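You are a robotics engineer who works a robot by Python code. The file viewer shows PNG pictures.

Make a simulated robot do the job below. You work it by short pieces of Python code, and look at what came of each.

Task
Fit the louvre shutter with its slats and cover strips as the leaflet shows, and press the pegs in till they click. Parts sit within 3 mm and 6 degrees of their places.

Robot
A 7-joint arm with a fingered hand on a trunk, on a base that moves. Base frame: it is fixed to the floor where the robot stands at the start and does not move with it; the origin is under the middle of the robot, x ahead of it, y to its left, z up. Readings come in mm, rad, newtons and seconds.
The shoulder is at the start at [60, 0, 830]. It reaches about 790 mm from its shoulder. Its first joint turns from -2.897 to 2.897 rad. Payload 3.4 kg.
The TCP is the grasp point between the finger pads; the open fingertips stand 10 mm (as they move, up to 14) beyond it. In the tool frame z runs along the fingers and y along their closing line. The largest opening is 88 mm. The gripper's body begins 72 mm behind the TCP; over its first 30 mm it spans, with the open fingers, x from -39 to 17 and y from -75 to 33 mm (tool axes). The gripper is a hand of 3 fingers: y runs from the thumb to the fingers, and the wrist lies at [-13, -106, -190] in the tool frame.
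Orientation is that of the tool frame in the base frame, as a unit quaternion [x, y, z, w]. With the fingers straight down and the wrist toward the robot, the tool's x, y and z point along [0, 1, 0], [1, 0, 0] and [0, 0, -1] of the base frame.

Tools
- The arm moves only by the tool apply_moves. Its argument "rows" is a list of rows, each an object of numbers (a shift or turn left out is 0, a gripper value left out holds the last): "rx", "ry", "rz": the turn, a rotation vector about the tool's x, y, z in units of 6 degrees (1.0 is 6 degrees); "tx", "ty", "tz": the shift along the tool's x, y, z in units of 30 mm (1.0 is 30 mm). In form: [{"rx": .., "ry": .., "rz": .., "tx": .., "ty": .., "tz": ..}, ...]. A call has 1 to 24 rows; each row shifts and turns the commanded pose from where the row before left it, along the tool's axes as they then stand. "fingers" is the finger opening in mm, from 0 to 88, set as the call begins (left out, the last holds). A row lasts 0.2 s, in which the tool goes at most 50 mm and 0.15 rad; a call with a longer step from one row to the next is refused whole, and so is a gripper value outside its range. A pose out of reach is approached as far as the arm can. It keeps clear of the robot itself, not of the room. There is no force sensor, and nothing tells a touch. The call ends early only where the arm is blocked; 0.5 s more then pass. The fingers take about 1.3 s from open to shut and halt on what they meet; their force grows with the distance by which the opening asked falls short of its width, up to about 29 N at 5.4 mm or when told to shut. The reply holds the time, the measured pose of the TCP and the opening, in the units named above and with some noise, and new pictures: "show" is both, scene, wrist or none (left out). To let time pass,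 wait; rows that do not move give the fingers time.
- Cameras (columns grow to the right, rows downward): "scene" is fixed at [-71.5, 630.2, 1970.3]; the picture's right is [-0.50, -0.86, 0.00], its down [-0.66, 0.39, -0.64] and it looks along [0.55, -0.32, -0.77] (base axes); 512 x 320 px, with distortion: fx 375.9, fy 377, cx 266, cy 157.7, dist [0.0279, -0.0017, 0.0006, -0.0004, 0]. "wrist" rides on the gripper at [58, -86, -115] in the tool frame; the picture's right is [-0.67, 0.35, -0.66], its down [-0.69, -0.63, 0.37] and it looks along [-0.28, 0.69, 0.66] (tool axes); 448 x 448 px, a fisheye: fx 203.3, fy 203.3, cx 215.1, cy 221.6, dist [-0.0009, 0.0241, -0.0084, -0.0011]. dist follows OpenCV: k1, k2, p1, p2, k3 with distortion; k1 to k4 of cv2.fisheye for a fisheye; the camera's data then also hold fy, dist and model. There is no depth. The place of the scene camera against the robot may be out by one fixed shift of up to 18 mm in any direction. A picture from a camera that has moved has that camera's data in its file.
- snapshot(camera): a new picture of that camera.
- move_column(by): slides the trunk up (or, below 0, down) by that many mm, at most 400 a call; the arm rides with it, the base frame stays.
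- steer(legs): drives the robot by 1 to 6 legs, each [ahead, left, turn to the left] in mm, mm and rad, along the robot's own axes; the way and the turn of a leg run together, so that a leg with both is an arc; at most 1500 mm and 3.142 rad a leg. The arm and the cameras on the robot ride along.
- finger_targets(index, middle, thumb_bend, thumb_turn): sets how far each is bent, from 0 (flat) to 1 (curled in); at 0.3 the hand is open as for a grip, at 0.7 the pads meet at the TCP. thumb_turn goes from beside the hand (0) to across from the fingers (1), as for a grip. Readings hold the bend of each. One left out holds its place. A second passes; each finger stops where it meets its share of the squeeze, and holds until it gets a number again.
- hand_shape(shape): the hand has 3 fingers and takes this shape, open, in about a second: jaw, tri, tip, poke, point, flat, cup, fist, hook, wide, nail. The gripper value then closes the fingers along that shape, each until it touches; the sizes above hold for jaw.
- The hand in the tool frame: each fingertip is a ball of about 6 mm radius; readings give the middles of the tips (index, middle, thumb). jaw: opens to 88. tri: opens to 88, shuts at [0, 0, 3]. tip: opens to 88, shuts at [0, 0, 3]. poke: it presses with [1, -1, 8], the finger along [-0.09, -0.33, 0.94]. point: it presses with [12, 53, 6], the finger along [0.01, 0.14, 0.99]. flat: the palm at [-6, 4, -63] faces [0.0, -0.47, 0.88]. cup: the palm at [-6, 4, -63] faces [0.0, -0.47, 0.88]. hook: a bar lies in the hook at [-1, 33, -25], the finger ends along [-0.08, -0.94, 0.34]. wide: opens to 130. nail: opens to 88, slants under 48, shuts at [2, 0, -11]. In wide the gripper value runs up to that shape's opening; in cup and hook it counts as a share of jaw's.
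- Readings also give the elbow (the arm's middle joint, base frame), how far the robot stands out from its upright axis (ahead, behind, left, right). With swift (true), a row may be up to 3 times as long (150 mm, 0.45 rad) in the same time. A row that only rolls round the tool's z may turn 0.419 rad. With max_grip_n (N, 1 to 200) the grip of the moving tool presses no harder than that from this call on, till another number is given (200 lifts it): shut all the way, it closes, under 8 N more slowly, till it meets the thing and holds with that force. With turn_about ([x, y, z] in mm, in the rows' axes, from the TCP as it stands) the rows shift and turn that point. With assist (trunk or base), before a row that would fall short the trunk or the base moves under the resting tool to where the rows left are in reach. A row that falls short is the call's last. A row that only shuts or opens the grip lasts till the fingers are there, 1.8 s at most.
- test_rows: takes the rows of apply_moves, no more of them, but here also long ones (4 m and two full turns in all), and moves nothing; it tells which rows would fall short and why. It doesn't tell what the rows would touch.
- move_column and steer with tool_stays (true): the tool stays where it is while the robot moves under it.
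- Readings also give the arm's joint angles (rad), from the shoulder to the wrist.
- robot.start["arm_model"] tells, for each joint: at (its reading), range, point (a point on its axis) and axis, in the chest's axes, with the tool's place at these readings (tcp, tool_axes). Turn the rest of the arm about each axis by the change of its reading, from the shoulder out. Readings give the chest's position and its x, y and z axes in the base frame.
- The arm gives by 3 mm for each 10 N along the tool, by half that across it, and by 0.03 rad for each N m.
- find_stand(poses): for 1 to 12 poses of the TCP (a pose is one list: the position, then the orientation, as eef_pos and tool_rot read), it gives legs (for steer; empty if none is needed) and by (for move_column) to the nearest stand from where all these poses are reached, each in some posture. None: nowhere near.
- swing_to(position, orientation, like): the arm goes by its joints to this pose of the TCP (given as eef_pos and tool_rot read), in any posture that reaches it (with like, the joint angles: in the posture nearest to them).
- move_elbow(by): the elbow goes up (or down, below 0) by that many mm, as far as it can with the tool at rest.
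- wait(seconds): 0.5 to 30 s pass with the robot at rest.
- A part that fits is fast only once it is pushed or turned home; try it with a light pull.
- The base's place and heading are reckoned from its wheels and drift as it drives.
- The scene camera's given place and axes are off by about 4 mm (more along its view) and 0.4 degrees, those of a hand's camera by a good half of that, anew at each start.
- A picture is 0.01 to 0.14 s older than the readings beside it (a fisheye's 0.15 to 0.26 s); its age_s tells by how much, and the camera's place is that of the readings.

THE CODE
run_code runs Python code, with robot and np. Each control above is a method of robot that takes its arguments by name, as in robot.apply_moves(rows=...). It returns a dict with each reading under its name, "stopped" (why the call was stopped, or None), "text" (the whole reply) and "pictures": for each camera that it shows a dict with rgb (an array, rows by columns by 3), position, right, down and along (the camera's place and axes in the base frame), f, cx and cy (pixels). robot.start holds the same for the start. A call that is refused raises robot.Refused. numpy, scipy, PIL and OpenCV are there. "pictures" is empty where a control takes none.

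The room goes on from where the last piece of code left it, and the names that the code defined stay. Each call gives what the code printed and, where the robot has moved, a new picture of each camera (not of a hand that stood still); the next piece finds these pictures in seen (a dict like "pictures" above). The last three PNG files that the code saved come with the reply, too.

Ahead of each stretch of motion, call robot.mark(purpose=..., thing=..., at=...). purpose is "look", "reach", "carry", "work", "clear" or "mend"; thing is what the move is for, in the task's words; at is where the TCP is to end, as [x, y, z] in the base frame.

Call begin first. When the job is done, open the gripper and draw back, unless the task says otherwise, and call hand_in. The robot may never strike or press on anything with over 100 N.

Request:
begin()

```text
The code runs in /workdir/runs/start0.
t: 0.0
eef_pos: [273.6, -296.2, 1107.9]
tool_rot: [0.707, 0.707, 0.0, 0.0]
width: 87.4
shape: jaw
bend: [0.3, 0.3, 0.3, 0.97]
fingertips: [[5.0, 48.7, 1.3], [-9.1, 50.3, 2.4], [-0.3, -49.6, 1.0]]
joint angles: [1.066, 0.36, -0.379, 0.482, 0.873, 2.009, -0.899]
elbow: [102.6, -111.3, 1062.6]
trunk travel left (down, up): [-303.0, 287.0]
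robot x, y, heading: [-1.4, 0.0, -0.001]
stands out: [337.0, 245.0, 237.0, 359.0]
chest position: [-0.7, 0.2, 829.4]
chest axes: [[1.0, 0.0, 0.0007], [0.0, 1.0, 0.0], [-0.0007, 0.0, 1.0]]
at 0 s; pictures: scene, wrist
```

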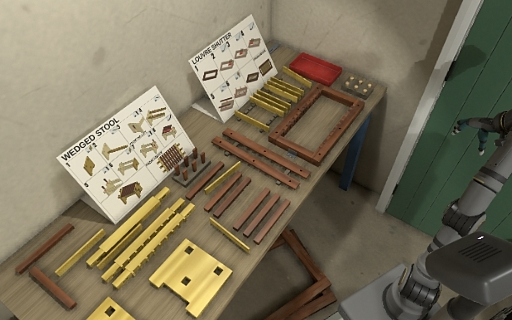

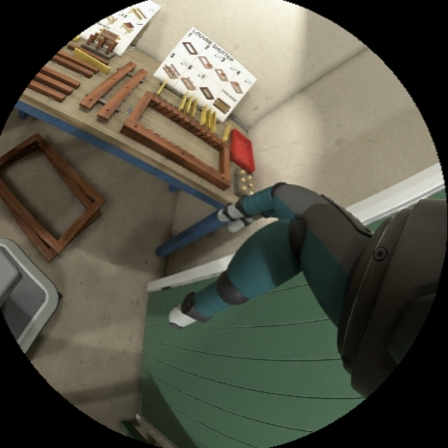

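```python
import numpy as np, cv2, json, os
from PIL import Image
print({k:(v if k not in ('pictures',) else list(v.keys())) for k,v in robot.start.items()})
for n,p in robot.start['pictures'].items():
    print(n,{k:v for k,v in p.items() if k!='rgb'})
s=robot.start['pictures']['scene']['rgb']
Image.fromarray(s[0:200,170:400]).resize((230*5,200*5),Image.LANCZOS).save('s0.png')
w=robot.start['pictures']['wrist']['rgb']
Image.fromarray(w[0:220,60:280]).resize((220*5,220*5),Image.LANCZOS).save('w0.png')
print(os.getcwd(), os.listdir('.'))
```

```text
{'stopped': None, 'text': 't: 0.0\neef_pos: [273.6, -296.2, 1107.9]\ntool_rot: [0.707, 0.707, 0.0, 0.0]\nwidth: 87.4\nshape: jaw\nbend: [0.3, 0.3, 0.3, 0.97]\nfingertips: [[5.0, 48.7, 1.3], [-9.1, 50.3, 2.4], [-0.3, -49.6, 1.0]]\njoint angles: [1.066, 0.36, -0.379, 0.482, 0.873, 2.009, -0.899]\nelbow: [102.6, -111.3, 1062.6]\ntrunk travel left (down, up): [-303.0, 287.0]\nrobot x, y, heading: [-1.4, 0.0, -0.001]\nstands out: [337.0, 245.0, 237.0, 359.0]\nchest position: [-0.7, 0.2, 829.4]\nchest axes: [[1.0, 0.0, 0.0007], [0.0, 1.0, 0.0], [-0.0007, 0.0, 1.0]]', 't': 0.0, 'eef_pos': [273.6, -296.2, 1107.9], 'tool_rot': [0.707, 0.707, 0.0, 0.0], 'width': 87.4, 'shape': 'jaw', 'bend': [0.3, 0.3, 0.3, 0.97], 'fingertips': [[5.0, 48.7, 1.3], [-9.1, 50.3, 2.4], [-0.3, -49.6, 1.0]], 'joint angles': [1.066, 0.36, -0.379, 0.482, 0.873, 2.009, -0.899], 'elbow': [102.6, -111.3, 1062.6], 'trunk travel left (down, up)': [-303.0, 287.0], 'robot x, y, heading': [-1.4, 0.0, -0.001], 'stands out': [337.0, 245.0, 237.0, 359.0], 'chest position': [-0.7, 0.2, 829.4], 'chest axes': [[1.0, 0.0, 0.0007], [0.0, 1.0, 0.0], [-0.0007, 0.0, 1.0]], 'pictures': ['scene', 'wrist'], 'arm_model': {'at': [1.06675, 0.35901, -0.37891, 0.48189, 0.87336, 2.00922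, -0.89867], 'range': [[-2.86234, 2.86234], [-1.46608, 2.05949], [-2.56563, 2.56563], [0.03491, 2.56563], [-2.86234, 2.86234], [-2.00713, 2.00713], [-3.00197, 3.00197]], 'point': [[60.4, 0.0, -153.2], [60.5, 0.0, 0.3], [73.9, -24.0, 73.4], [108.2, -112.3, 232.9], [127.4, -159.1, 325.1], [168.7, -308.7, 468.3], [210.8, -308.7, 412.4]], 'axis': [[-0.0007, 0.0, -1.0], [0.8756, 0.483, -0.0006], [0.1703, -0.3076, 0.9361], [0.9807, 0.1455, -0.1306], [0.1954, -0.7084, 0.6782], [0.6251, 0.6228, 0.4705], [0.6012, 0.0002, -0.7991]], 'slides': [False, False, False, False, False, False, False], 'tcp': [274.4, -296.0, 278.4], 'tool_axes': [[-0.0003, 1.0, 0.0], [1.0, 0.0003, -0.0008], [-0.0008, 0.0, -1.0]]}}
scene {'position': array([ -71.5,  630.2, 1970.3]), 'right': array([-0.504 , -0.8637,  0.    ]), 'down': array([-0.6637,  0.3873, -0.6399]), 'along': array([ 0.5526, -0.3225, -0.7685]), 'f': 375.9, 'cx': 266.0, 'cy': 157.7, 'fy': 377.0, 'dist': array([ 0.0279, -0.0017,  0.0006, -0.0004,  0.    ]), 'model': 'radial', 'age_s': 0.078}
wrist {'position': array([ 187.8, -238.1, 1223.1]), 'right': array([ 0.3506, -0.6685,  0.6558]), 'down': array([-0.6274, -0.6876, -0.3655]), 'along': array([ 0.6953, -0.2833, -0.6605]), 'f': 203.3, 'cx': 215.1, 'cy': 221.6, 'fy': 203.3, 'dist': array([-0.0009,  0.0241, -0.0084, -0.0011]), 'model': 'fisheye', 'age_s': 0.215}
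/workdir/runs/start0 ['now.json', '.link', 's0.png', '.new', '.mark', '.shown', 'printed.txt', 'w0.png', 'pics']
at 0 s; pictures: s0.png, w0.png
```

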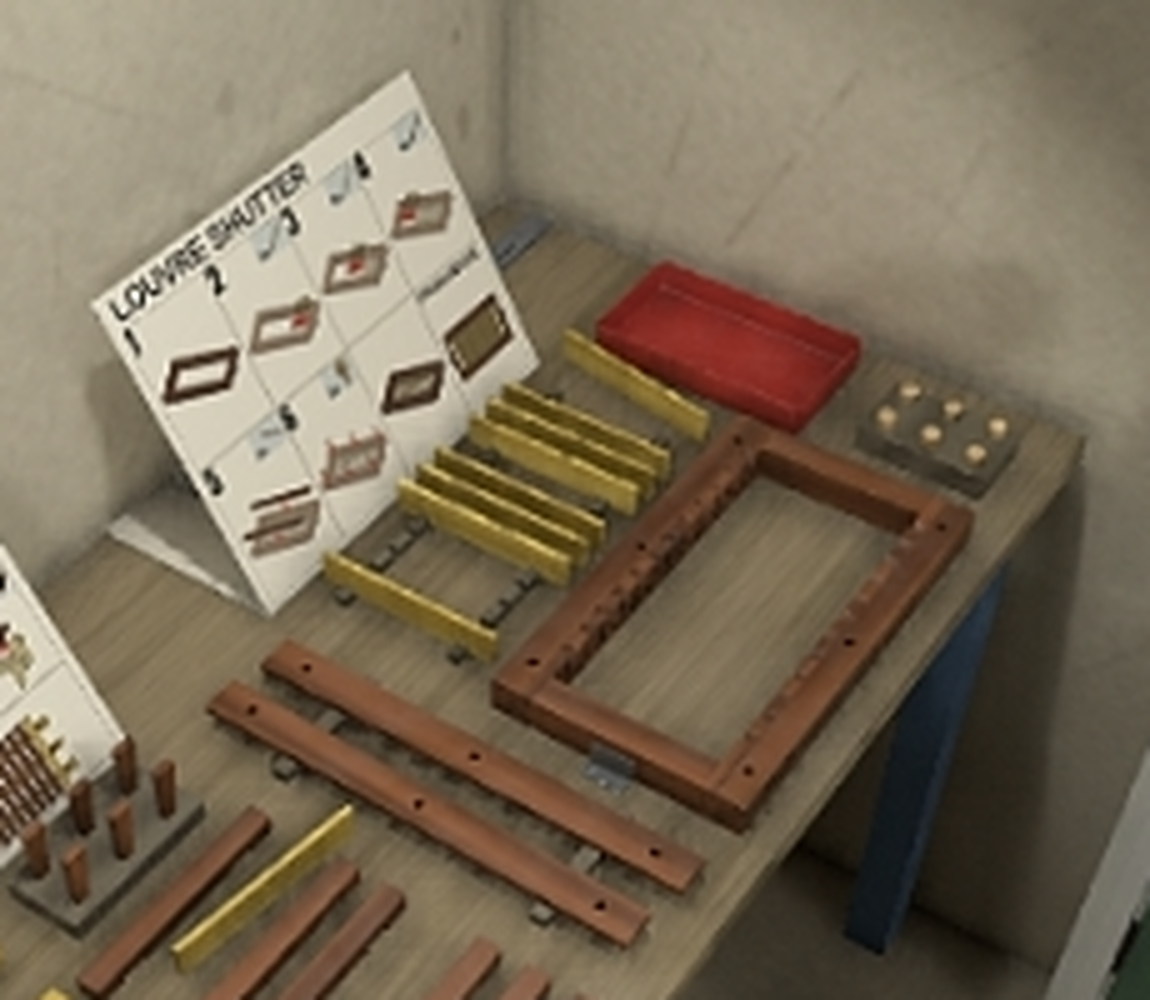

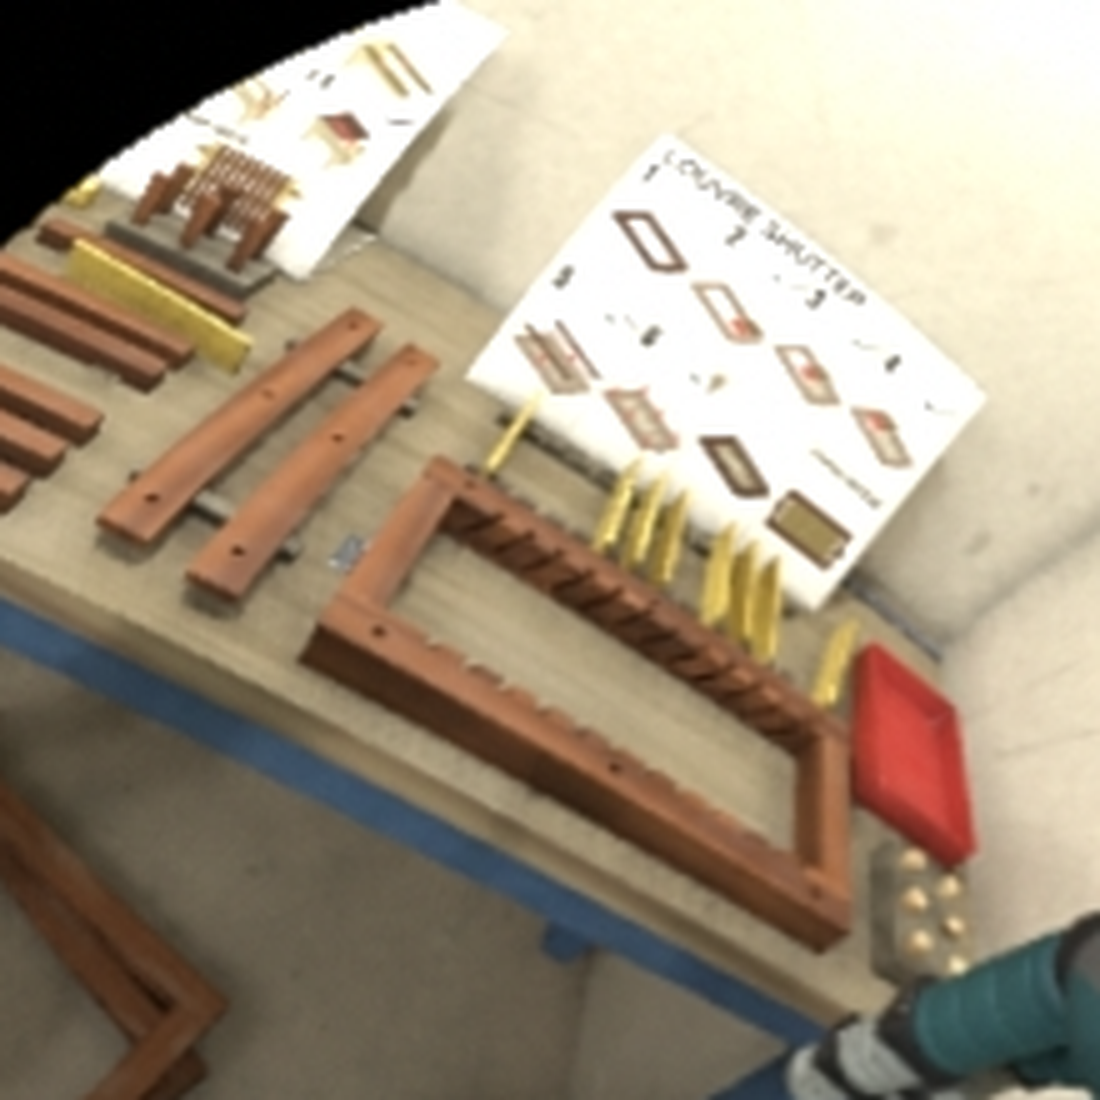

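```python
from scipy.spatial.transform import Rotation as Rot
from scipy.optimize import least_squares
def camR(p):
    R=np.stack([p['right'],p['down'],p['along']],1).astype(float)
    u,s,vt=np.linalg.svd(R); return u@vt
def proj(p,P):
    P=np.atleast_2d(np.asarray(P,float)); X=(P-p['position'])@camR(p)
    d=p['dist']
    if p['model']=='fisheye':
        r=np.hypot(X[:,0],X[:,1]); th=np.arctan2(r,X[:,2])
        td=th*(1+d[0]*th**2+d[1]*th**4+d[2]*th**6+d[3]*th**8)
        s=td/np.maximum(r,1e-9)
        return np.stack([p['cx']+p['f']*X[:,0]*s,p['cy']+p['fy']*X[:,1]*s],1)
    x=X[:,0]/X[:,2]; y=X[:,1]/X[:,2]; r2=x*x+y*y
    k=1+d[0]*r2+d[1]*r2*r2+d[4]*r2**3
    xd=x*k+2*d[2]*x*y+d[3]*(r2+2*x*x); yd=y*k+d[2]*(r2+2*y*y)+2*d[3]*x*y
    return np.stack([p['cx']+p['f']*xd,p['cy']+p['fy']*yd],1)
def ray(p,uv):
    uv=np.atleast_2d(np.asarray(uv,float)); d=p['dist']
    x=(uv[:,0]-p['cx'])/p['f']; y=(uv[:,1]-p['cy'])/p['fy']
    if p['model']=='fisheye':
        td=np.hypot(x,y); th=td.copy()
        for _ in range(30):
            f=th*(1+d[0]*th**2+d[1]*th**4+d[2]*th**6+d[3]*th**8)-td
            df=1+3*d[0]*th**2+5*d[1]*th**4+7*d[2]*th**6+9*d[3]*th**8
            th-=f/df
        s=np.sin(th)/np.maximum(td,1e-9)
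        X=np.stack([x*s,y*s,np.cos(th)],1)
    else:
        K=np.array([[p['f'],0,p['cx']],[0,p['fy'],p['cy']],[0,0,1.]])
        q=cv2.undistortPoints(uv.reshape(-1,1,2),K,np.array(d,float)).reshape(-1,2)
        X=np.c_[q,np.ones(len(q))]; X/=np.linalg.norm(X,axis=1)[:,None]
    return X@camR(p).T
def onz(p,uv,z):
    r=ray(p,uv); t=(z-p['position'][2])/r[:,2]; return p['position']+r*t[:,None]
def tri(obs):
    A=np.zeros((3,3)); b=np.zeros(3)
    for p,uv in obs:
        r=ray(p,uv)[0]; M=np.eye(3)-np.outer(r,r); A+=M; b+=M@p['position']
    P=np.linalg.solve(A,b)
    return P,[np.round(proj(p,P)[0]-uv,2) for p,uv in obs]
def avgsnap(cam,n=8):
    L=[robot.snapshot(camera=cam) for _ in range(n)]
    ps=[r['pictures'][cam] for r in L]
    p=dict(ps[-1]); p['rgb']=np.mean([q['rgb'].astype(float) for q in ps],0)
    for k in ('position','right','down','along'): p[k]=np.mean([q[k] for q in ps],0)
    p['last']=L[-1]
    p['all']=L
    return p
def crop(p,x0,y0,x1,y1,k,name=None):
    im=np.clip(p['rgb'],0,255).astype(np.uint8)[y0:y1,x0:x1]
    im=cv2.resize(im,None,fx=k,fy=k,interpolation=cv2.INTER_CUBIC)
    if name: Image.fromarray(im).save(name)
    return im
S0=avgsnap('scene',8); W0=avgsnap('wrist',8)
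print(W0['last']['text'])
print([q['pictures']['wrist']['position'] for q in W0['all']])
def us(u,v): return np.array([170+(u+.5)/5-.5,(v+.5)/5-.5])
def uw(u,v): return np.array([60+(u+.5)/5-.5,(v+.5)/5-.5])
pairs={'holeNL':((748,771),(379,631)),'holeNM':((849,642),(615,768)),'holeNR':((940,527),(815,892)),'holeFL':((533,662),(471,483)),
's1n':((600,905),(151,497)),'s1m':((418,803),(268,394)),'s1f':((252,710),(354,325)),'s2n':((655,852),(238,551)),'s2m':((474,756),(338,437)),'s2f':((306,667),(412,363)),
'leafTL':((93,302),(668,133)),'leafTR':((408,71),(988,398)),'leafBL':((270,612),(467,376)),'leafBR':((540,366),(815,610)),'peg':((887,415),(918,941))}
for k,(a,b) in pairs.items():
    P,e=tri([(S0,us(*a)),(W0,uw(*b))]); print(k,P.round(1),e)
crop(S0,180,0,400,200,5,'s0.png');
```

```text
taken
[array([ 187.8, -238.1, 1223.1]), array([ 187.8, -238.1, 1223.1]), array([ 187.8, -238.1, 1223.1]), array([ 187.8, -238.1, 1223.1]), array([ 187.8, -238.1, 1223.1]), array([ 187.8, -238.1, 1223.1]), array([ 187.8, -238.1, 1223.1]), array([ 187.8, -238.1, 1223.1])]
holeNL [652.3 -37.1 829.6] [array([0.11, 1.64]), array([ 1.99, -0.92])]
holeNM [ 730.1 -195.9  824.6] [array([-0.15,  1.48]), array([ 1.83, -0.6 ])]
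holeNR [ 808.2 -356.9  820.3] [array([-0.36,  1.19]), array([ 1.46, -0.26])]
holeFL [840.   49.3 831.3] [array([-0.06,  1.35]), array([ 1.43, -0.51])]
s1n [605.7 130.  818.4] [array([0.39, 2.01]), array([ 2.26, -1.24])]
s1m [764.1 200.5 816.9] [array([0.14, 1.82]), array([ 1.83, -0.82])]
s1f [920.  271.  817.7] [array([0.01, 1.57]), array([ 1.43, -0.55])]
s2n [628.1  65.6 817. ] [array([0.29, 1.93]), array([ 2.22, -1.16])]
s2m [784.1 138.1 817.6] [array([0.07, 1.71]), array([ 1.76, -0.75])]
s2f [941.8 210.5 816.5] [array([-0.04,  1.61]), array([ 1.5 , -0.55])]
leafTL [1166.1  266.4 1065.4] [array([-0.19,  0.89]), array([ 0.75, -0.15])]
leafTR [1351.2 -120.7 1062.9] [array([-0.19,  0.44]), array([ 0.39, -0.01])]
leafBL [1030.7  202.5  798.8] [array([-0.1,  1.9]), array([ 1.71, -0.58])]
leafBR [1211.7 -183.9  797.8] [array([-0.28,  0.92]), array([ 0.87, -0.13])]
peg [1048.3 -505.4  716.8] [array([-0.52,  1.25]), array([ 1.32, -0.11])]
at 0 s; pictures: s0.png
```

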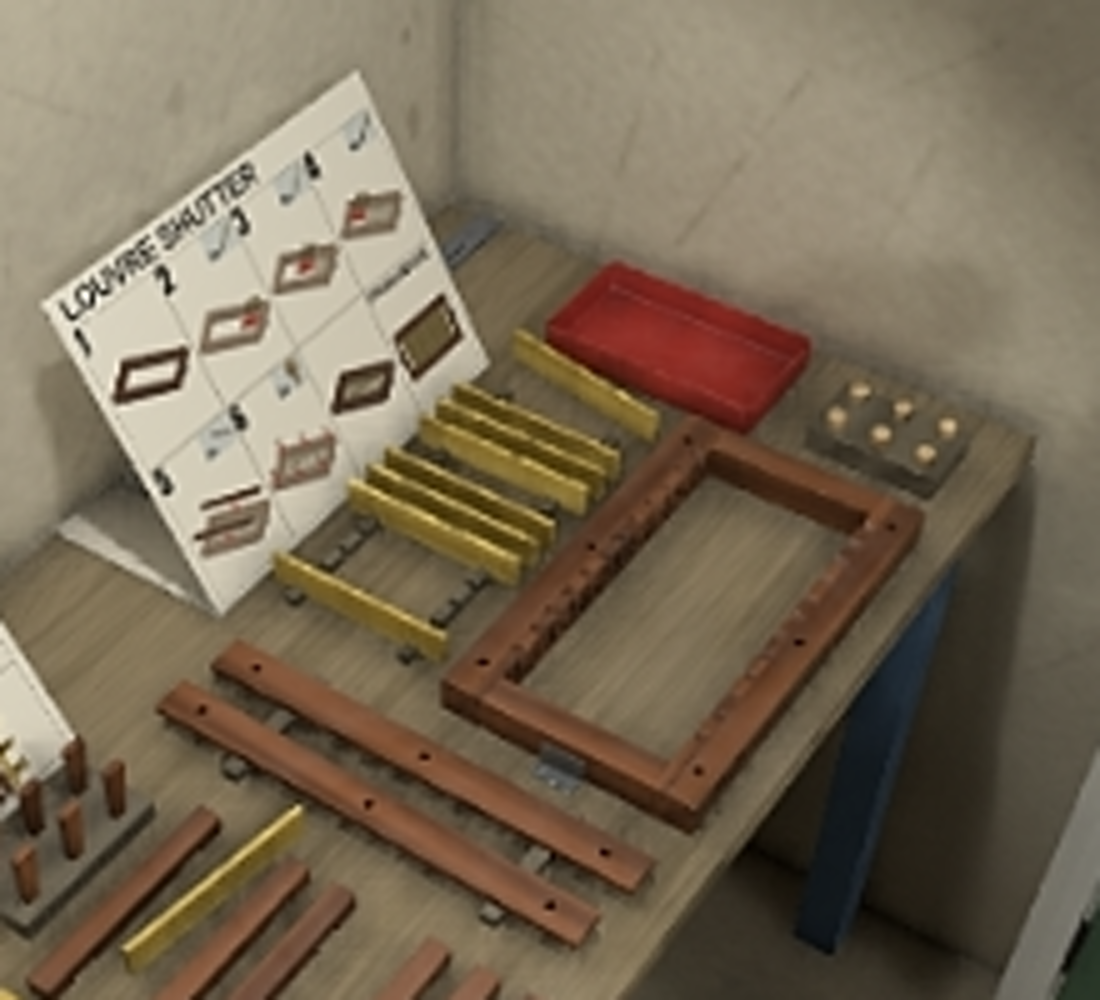

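```python
def plane(p,O,ex,ey,W,H,res,name=None,grid=None,gain=1.0):
    # O = top-left, ex = right dir, ey = down dir
    n=int(W/res); m=int(H/res)
    U,V=np.meshgrid((np.arange(n)+.5)*res,(np.arange(m)+.5)*res)
    P=np.asarray(O,float)+U[...,None]*np.asarray(ex,float)+V[...,None]*np.asarray(ey,float)
    uv=proj(p,P.reshape(-1,3)).reshape(m,n,2).astype(np.float32)
    im=cv2.remap(p['rgb'].astype(np.float32),uv[...,0],uv[...,1],cv2.INTER_CUBIC)
    im=np.clip(im*gain,0,255).astype(np.uint8).copy()
    if name: Image.fromarray(im).save(name)
    return im
def topview(p,z,x0,x1,y0,y1,res,name,step=100):
    im=plane(p,[x1,y1,z],[0,-1,0],[-1,0,0],y1-y0,x1-x0,res)
    for x in np.arange(np.ceil(x0/step)*step,x1,step):
        v=int((x1-x)/res); cv2.line(im,(0,v),(im.shape[1],v),(0,255,255),1); cv2.putText(im,str(int(x)),(2,v-2),0,0.4,(0,255,255),1)
    for y in np.arange(np.ceil(y0/step)*step,y1,step):
        u=int((y1-y)/res); cv2.line(im,(u,0),(u,im.shape[0]),(0,255,255),1); cv2.putText(im,str(int(y)),(u+2,12),0,0.4,(0,255,255),1)
    Image.fromarray(im).save(name)
topview(S0,795,200,1500,-800,800,1.3,'t0.png')
topview(S0,0,-400,1500,-1200,900,1.8,'t1.png',200)
topview(W0,0,-400,1500,-1200,900,1.8,'t2.png',200)
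```

```text
at 0 s; pictures: t0.png, t1.png, t2.png
```

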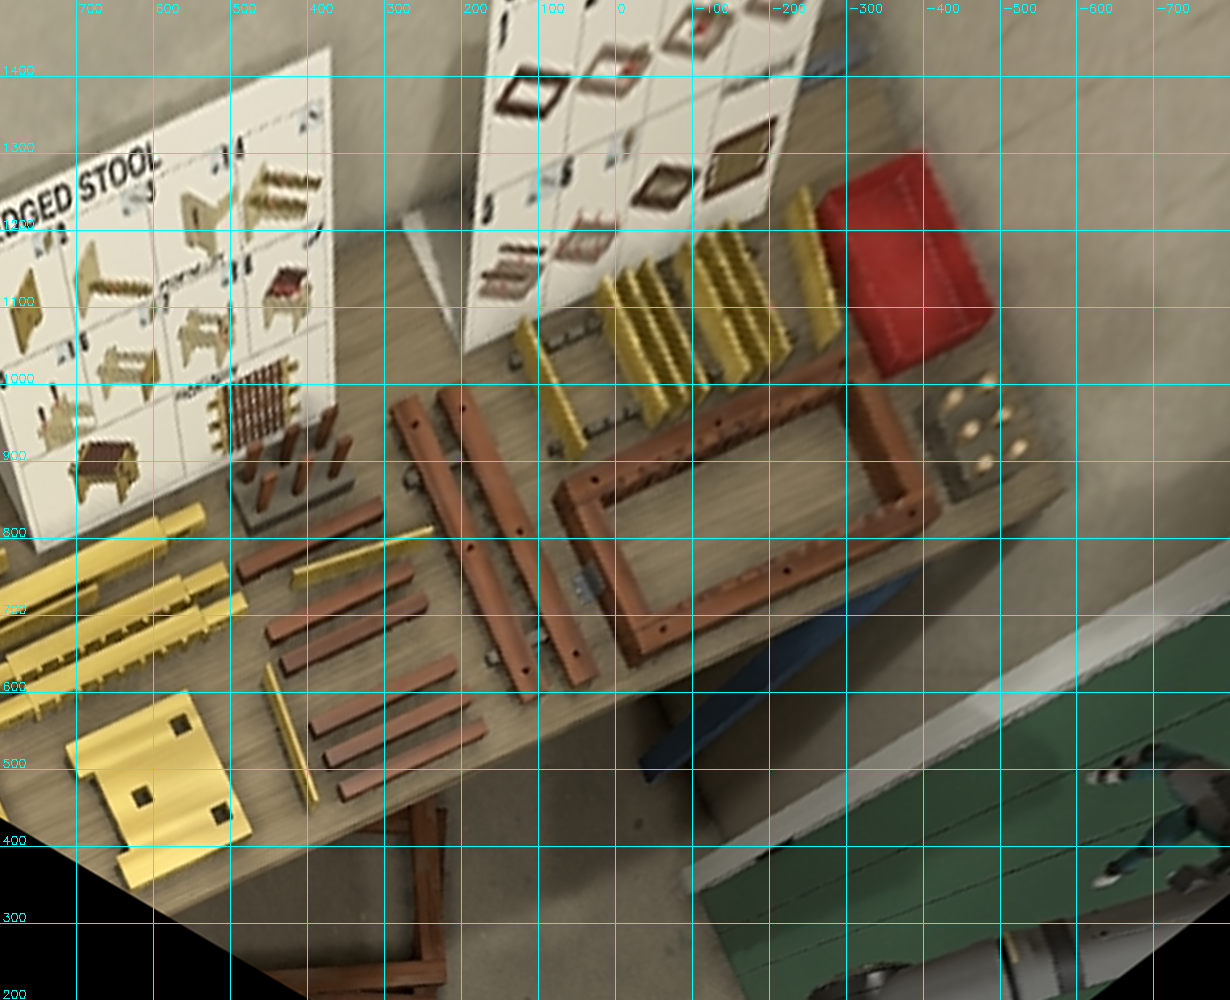

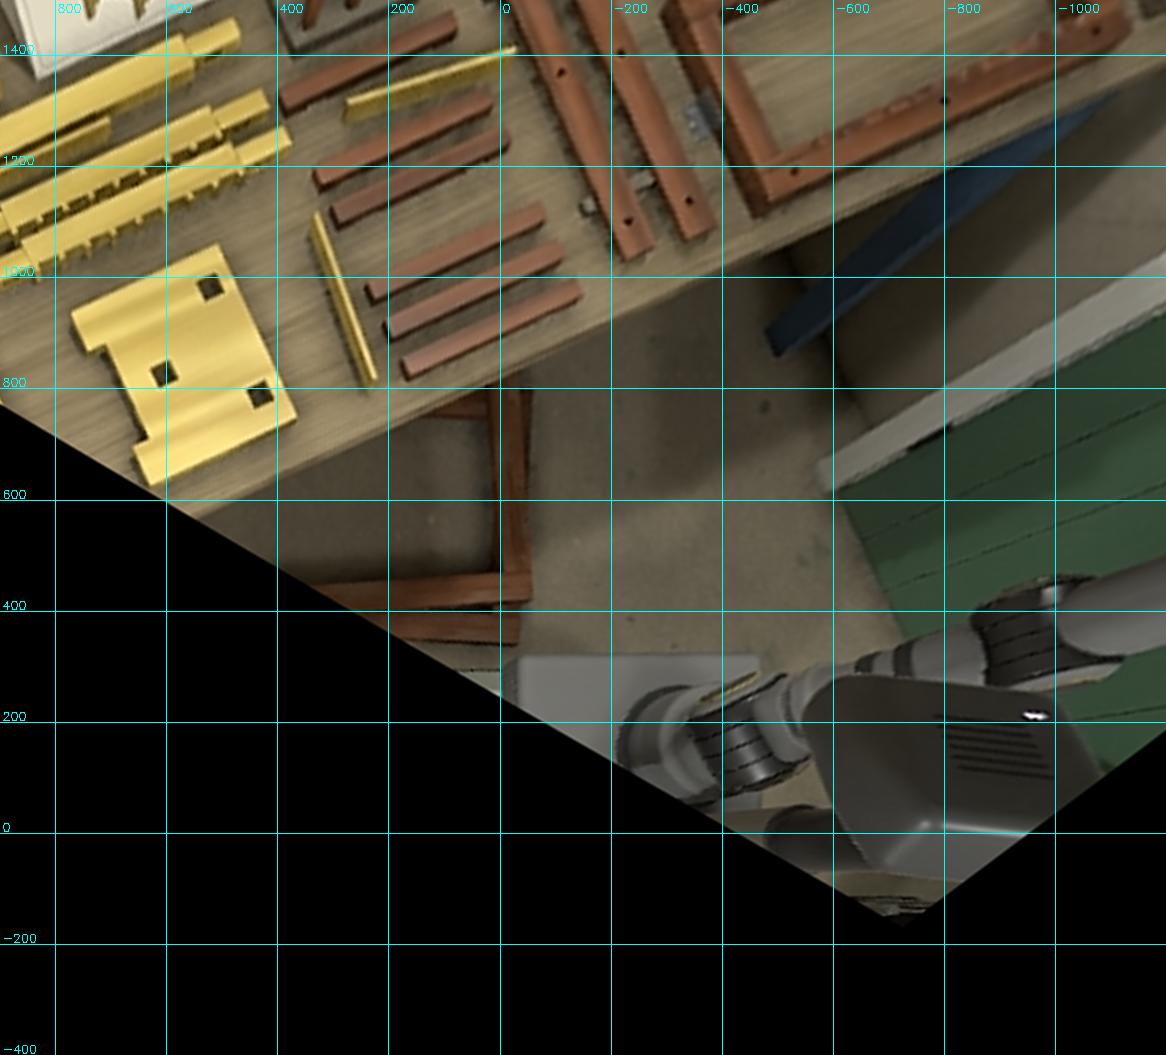

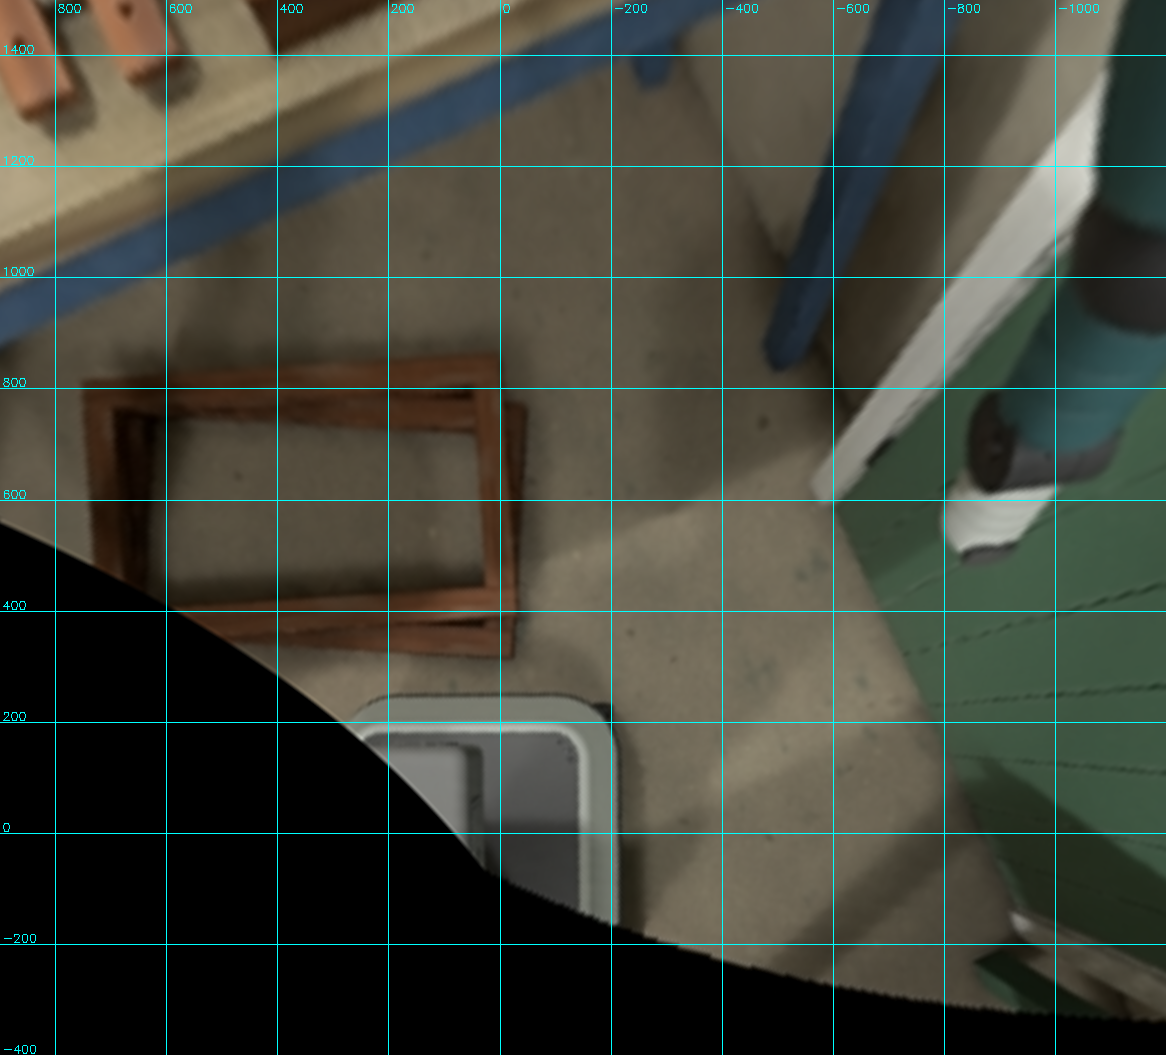

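```python
S0=avgsnap('scene',16); W0=avgsnap('wrist',16)
crop(S0,0,130,310,320,5,'s0.png');
TL=np.array([1166.1,266.4,1065.4]);TR=np.array([1351.2,-120.7,1062.9]);BL=np.array([1030.7,202.5,798.8])
ex=(TR-TL);Wd=np.linalg.norm(ex);ex/=Wd;ey=BL-TL;Hd=np.linalg.norm(ey);ey/=Hd
print(Wd,Hd)
plane(S0,TL-10*ex-10*ey,ex,ey,Wd+20,Hd+20,0.4,'l0.png');
plane(W0,TL-10*ex-10*ey,ex,ey,Wd+20,Hd+20,0.4,'l1.png');
```

```text
429.0858538800831 305.7645008826238
at 0 s; pictures: s0.png, l0.png, l1.png
```

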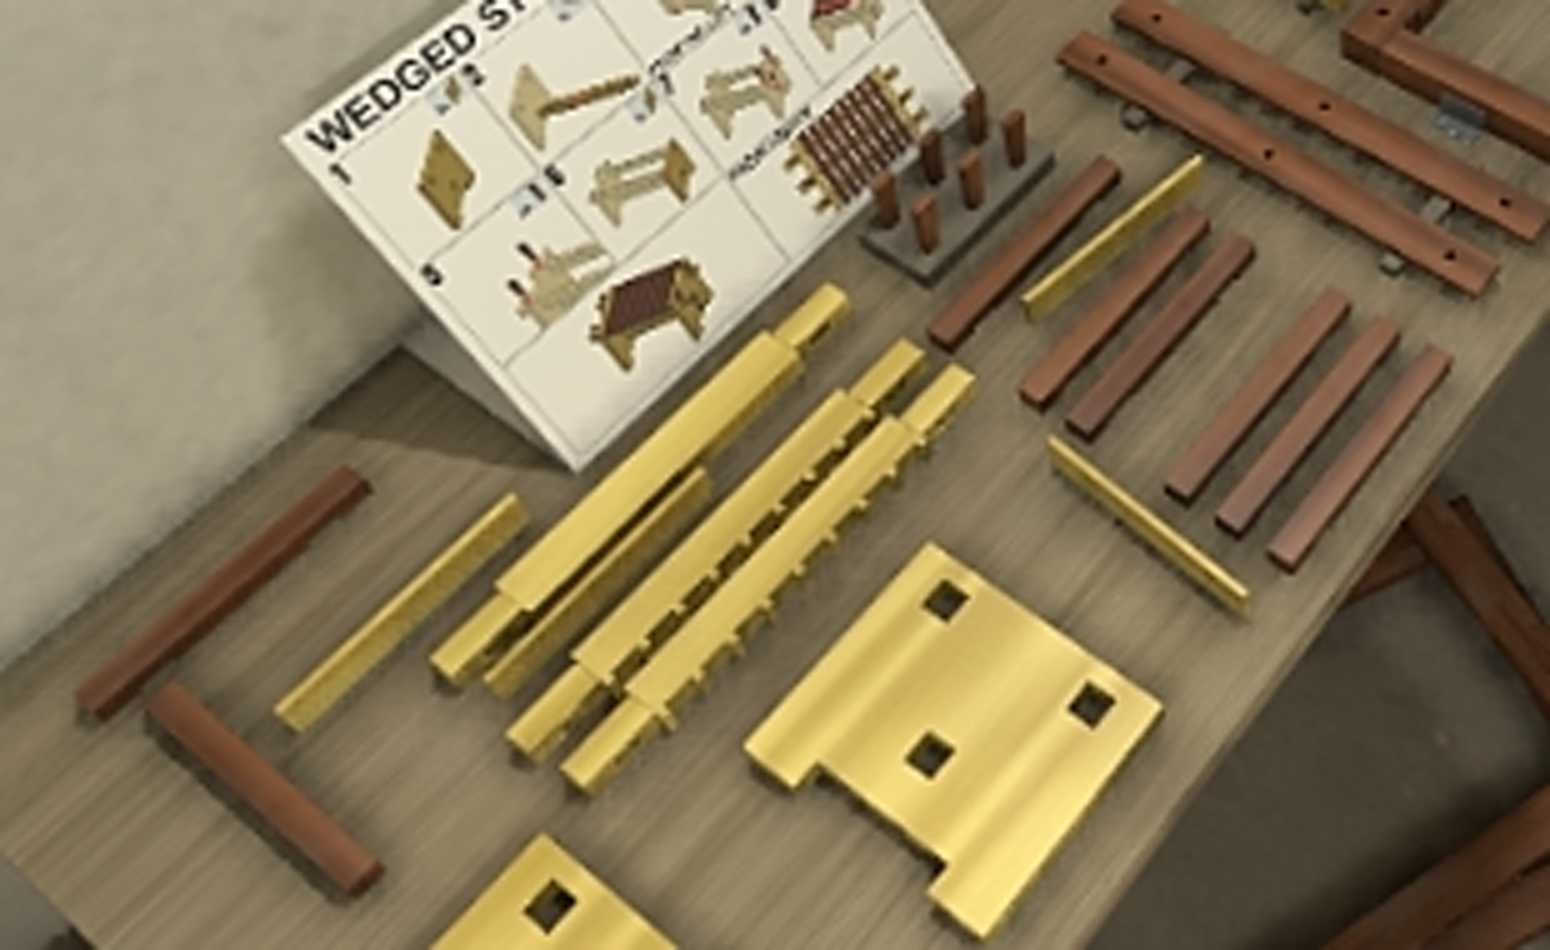

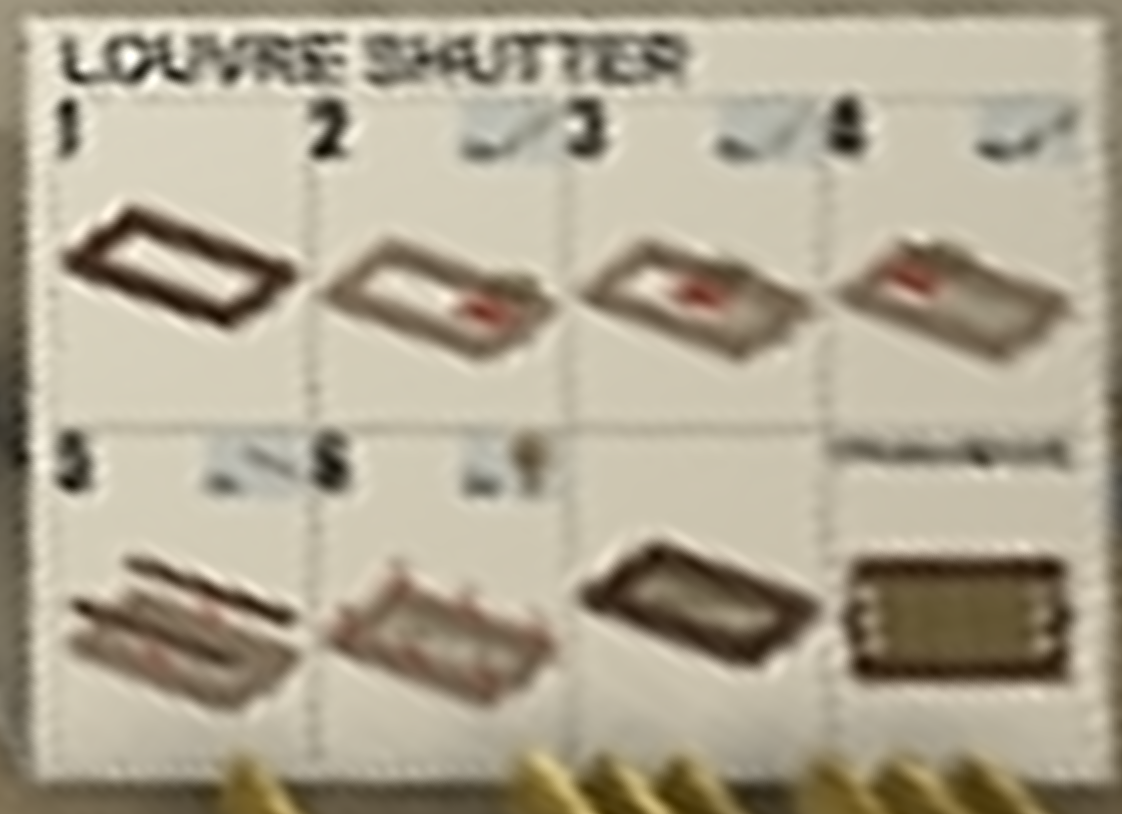

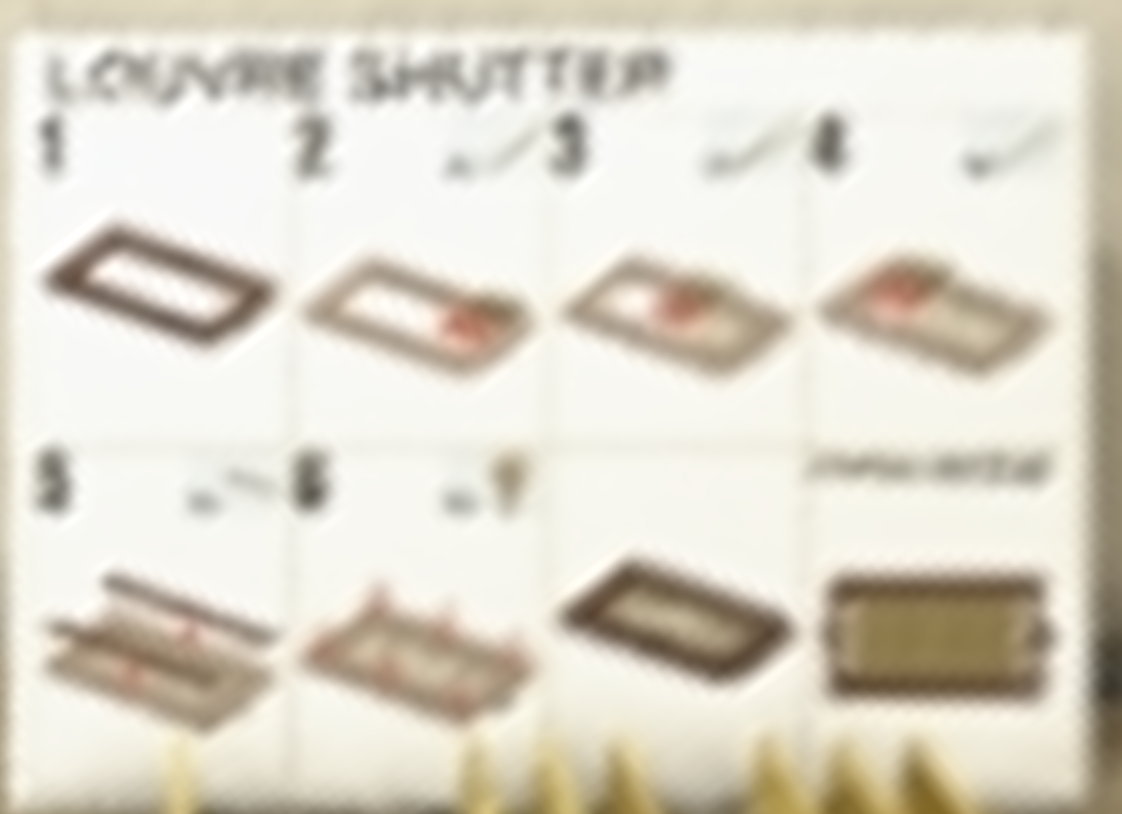

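```python
A0=np.arctan2(156,320)
A0=np.radians(24.8)
eu=np.array([np.cos(A0),np.sin(A0),0]); ev=np.array([-np.sin(A0),np.cos(A0),0]); ez=np.array([0,0,1.])
def B(u,v,z): return u*eu+v*ev+z*ez
def toB(P): P=np.asarray(P,float); return np.stack([P@eu,P@ev,P@ez],-1)
def gridim(im,a0,b0,res,step,sa=-1,sb=-1,col=(0,255,255)):
    # columns: a = a0+sa*res*i ; rows: b=b0+sb*res*j
    H,W=im.shape[:2]; ov=im.copy()
    for a in np.arange(-3000,3000,step):
        i=int(round((a-a0)/(sa*res)-.5))
        if 0<=i<W: cv2.line(ov,(i,0),(i,H),col,1); cv2.putText(im,str(int(a)),(i+2,12),0,0.4,col,1); cv2.putText(ov,str(int(a)),(i+2,12),0,0.4,col,1)
    for b in np.arange(-3000,3000,step):
        j=int(round((b-b0)/(sb*res)-.5))
        if 0<=j<H: cv2.line(ov,(0,j),(W,j),col,1); cv2.putText(im,str(int(b)),(2,j-2),0,0.4,col,1); cv2.putText(ov,str(int(b)),(2,j-2),0,0.4,col,1)
    return cv2.addWeighted(im,0.6,ov,0.4,0)
def btop(p,z,u0,u1,v0,v1,res,name=None,step=50,gain=1.0):
    im=plane(p,B(u1,v1,z),-ev,-eu,v1-v0,u1-u0,res,gain=gain)
    if step: im=gridim(im,v1,u1,res,step)
    if name: Image.fromarray(im).save(name)
    return im
def bface(p,u,v0,v1,z0,z1,res,name=None,step=50,gain=1.0):
    im=plane(p,B(u,v1,z1),-ev,-ez,v1-v0,z1-z0,res,gain=gain)
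    if step: im=gridim(im,v1,z1,res,step)
    if name: Image.fromarray(im).save(name)
    return im
btop(S0,825,500,1250,-950,850,1.1,'t0.png',100)
a=bface(W0,765,-720,-260,770,860,0.33,gain=1.4);b=bface(S0,765,-720,-260,770,860,0.33,gain=1.6)
Image.fromarray(np.vstack([a,b])).save('t1.png')
btop(W0,827,500,1150,-900,-50,0.65,'t2.png',100);
```

```text
at 0 s; pictures: t0.png, t1.png, t2.png
```

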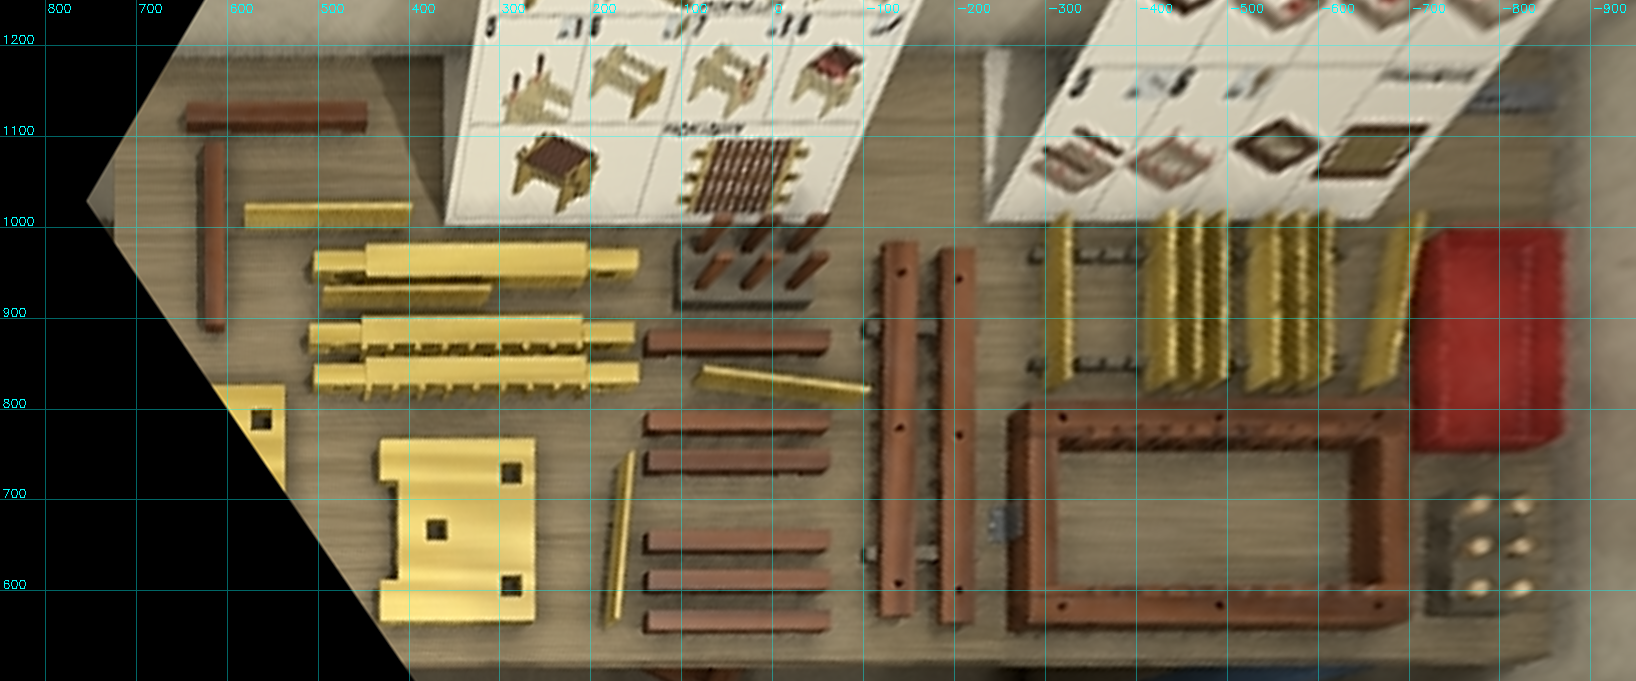

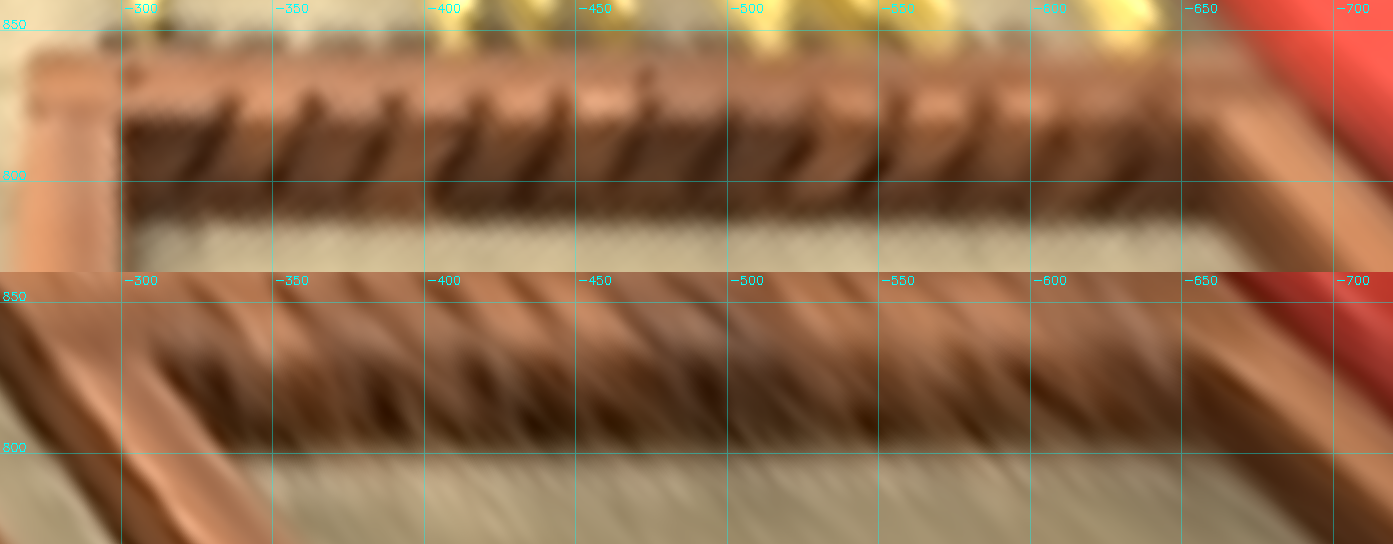

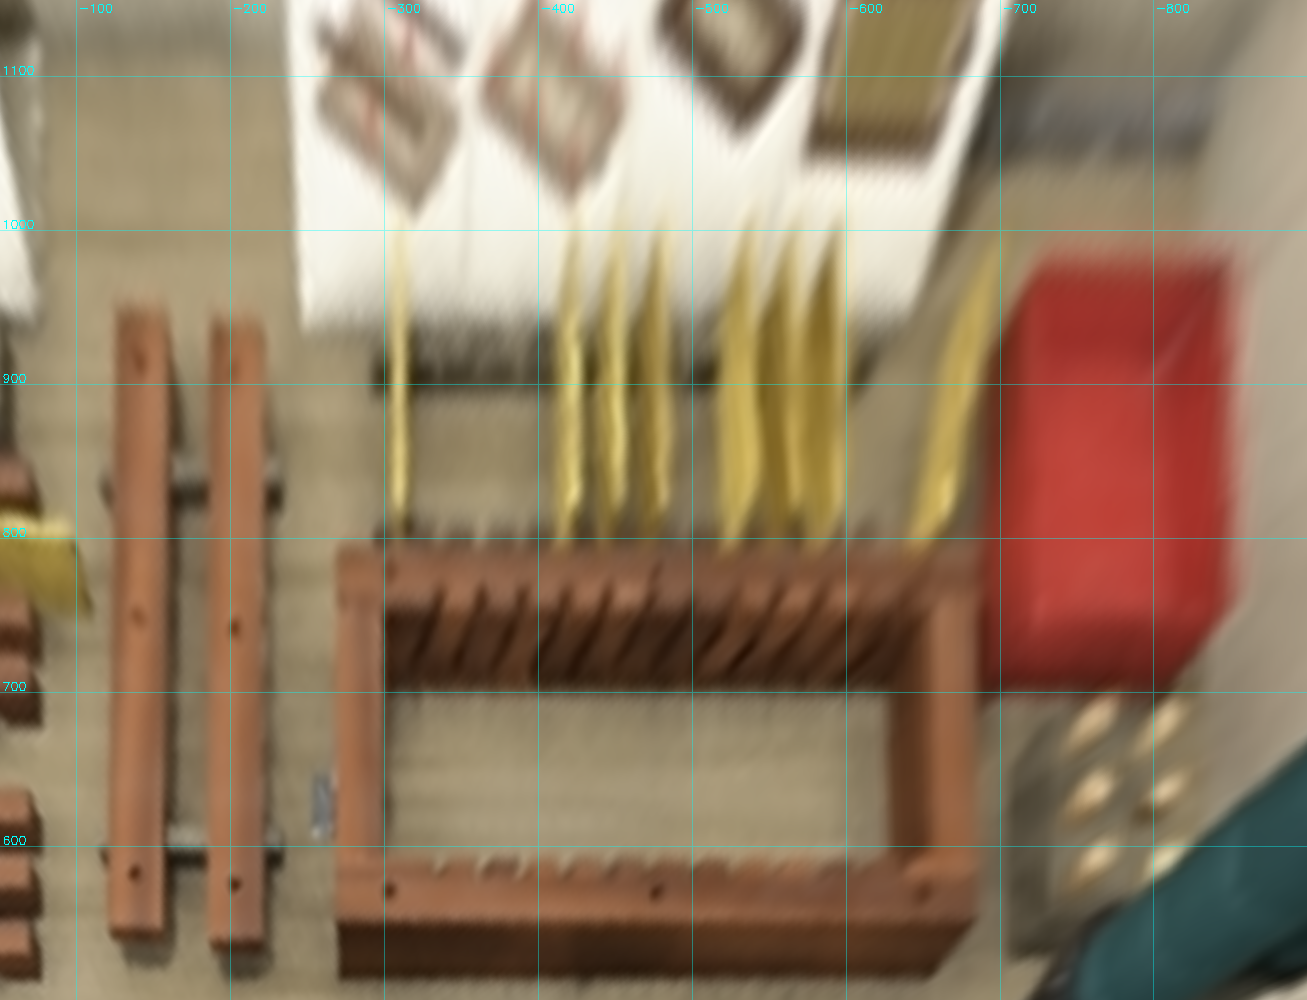

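```python
AM=robot.start['arm_model']
q_at=np.array(AM['at']); QR=np.array(AM['range']); JP=np.array(AM['point']); JA=np.array(AM['axis']); JA/=np.linalg.norm(JA,axis=1)[:,None]
T0p=np.array(AM['tcp']); T0R=np.array(AM['tool_axes']).T
def rodr(a,t):
    K=np.array([[0,-a[2],a[1]],[a[2],0,-a[0]],[-a[1],a[0],0]]); return np.eye(3)+np.sin(t)*K+(1-np.cos(t))*K@K
def fk(q,full=False):
    R=np.eye(3); t=np.zeros(3); pts=[]; axs=[]
    for i in range(7):
        pts.append(R@JP[i]+t); axs.append(R@JA[i])
        Ri=rodr(JA[i],q[i]-q_at[i]); ti=JP[i]-Ri@JP[i]
        t=R@ti+t; R=R@Ri
    p=R@T0p+t; Rt=R@T0R
    return (p,Rt,np.array(pts),np.array(axs)) if full else (p,Rt)
p,R,pts,axs=fk(np.zeros(7),True)
print(np.round(pts,1)); print(np.round(axs,3)); print(p.round(1)); print(R.round(3))
print('j7 axis in tool',T0R.T@JA[6],'j7 pt in tool',T0R.T@(JP[6]-T0p),'j6 pt',T0R.T@(JP[5]-T0p))
def quat(R): return Rot.from_matrix(R).as_quat()
def frameR(y,z):
    z=np.array(z,float); z/=np.linalg.norm(z); y=np.array(y,float); y=y-z*(y@z); y/=np.linalg.norm(y); return np.stack([np.cross(y,z),y,z],1)
R_rack=frameR(-ev,-ez); R_nat=frameR(eu,-ez)
th=np.radians(35); R_ins=frameR(-ev*np.cos(th)-ez*np.sin(th), ev*np.sin(th)-ez*np.cos(th))
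def pose(P,R): return [float(x) for x in P]+[float(x) for x in quat(R)]
for nm,L in {'rack':[pose(B(915,-310,830),R_rack),pose(B(915,-600,830),R_rack),pose(B(686,-335,830),R_ins),pose(B(686,-640,830),R_ins)],
  'D':[pose(B(1020,490,820),R_nat)],'C':[pose(B(930,400,820),R_nat)],'A':[pose(B(835,-15,820),R_nat)]}.items():
    r=robot.find_stand(poses=L); print(nm,r)
```

```text
[[ 6.040e+01  0.000e+00 -1.532e+02]
 [ 6.050e+01 -0.000e+00  3.000e-01]
 [ 6.060e+01  1.000e-01  7.840e+01]
 [ 9.500e+01  0.000e+00  2.607e+02]
 [ 6.080e+01  0.000e+00  3.602e+02]
 [ 6.100e+01  0.000e+00  5.713e+02]
 [ 6.100e+01  0.000e+00  6.413e+02]]
[[-0.001  0.    -1.   ]
 [-0.     1.     0.   ]
 [ 0.001 -0.     1.   ]
 [-0.     1.     0.   ]
 [ 0.001 -0.     1.   ]
 [-0.     1.     0.   ]
 [ 0.001 -0.     1.   ]]
[ 90.8  12.7 786.6]
[[-0.    -0.798  0.602]
 [ 1.    -0.    -0.   ]
 [ 0.     0.602  0.798]]
j7 axis in tool [1.96399775e-05 6.01838651e-01 7.98618126e-01] j7 pt in tool [ -12.68092  -63.71101 -133.94912] j6 pt [ -12.66829 -105.85573 -189.81544]
rack {'stopped': None, 'text': 'legs: None\nby: None', 'legs': None, 'by': None, 'pictures': {}}
D {'stopped': None, 'text': 'legs: None\nby: None', 'legs': None, 'by': None, 'pictures': {}}
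C {'stopped': None, 'text': 'legs: [[0.0, 600.0, 0.0], [0.0, 0.0, 0.262]]\nby: 200.0', 'legs': [[0.0, 600.0, 0.0], [0.0, 0.0, 0.262]], 'by': 200.0, 'pictures': {}}
A {'stopped': None, 'text': 'legs: None\nby: None', 'legs': None, 'by': None, 'pictures': {}}
at 0 s; pictures: scene, wrist
```

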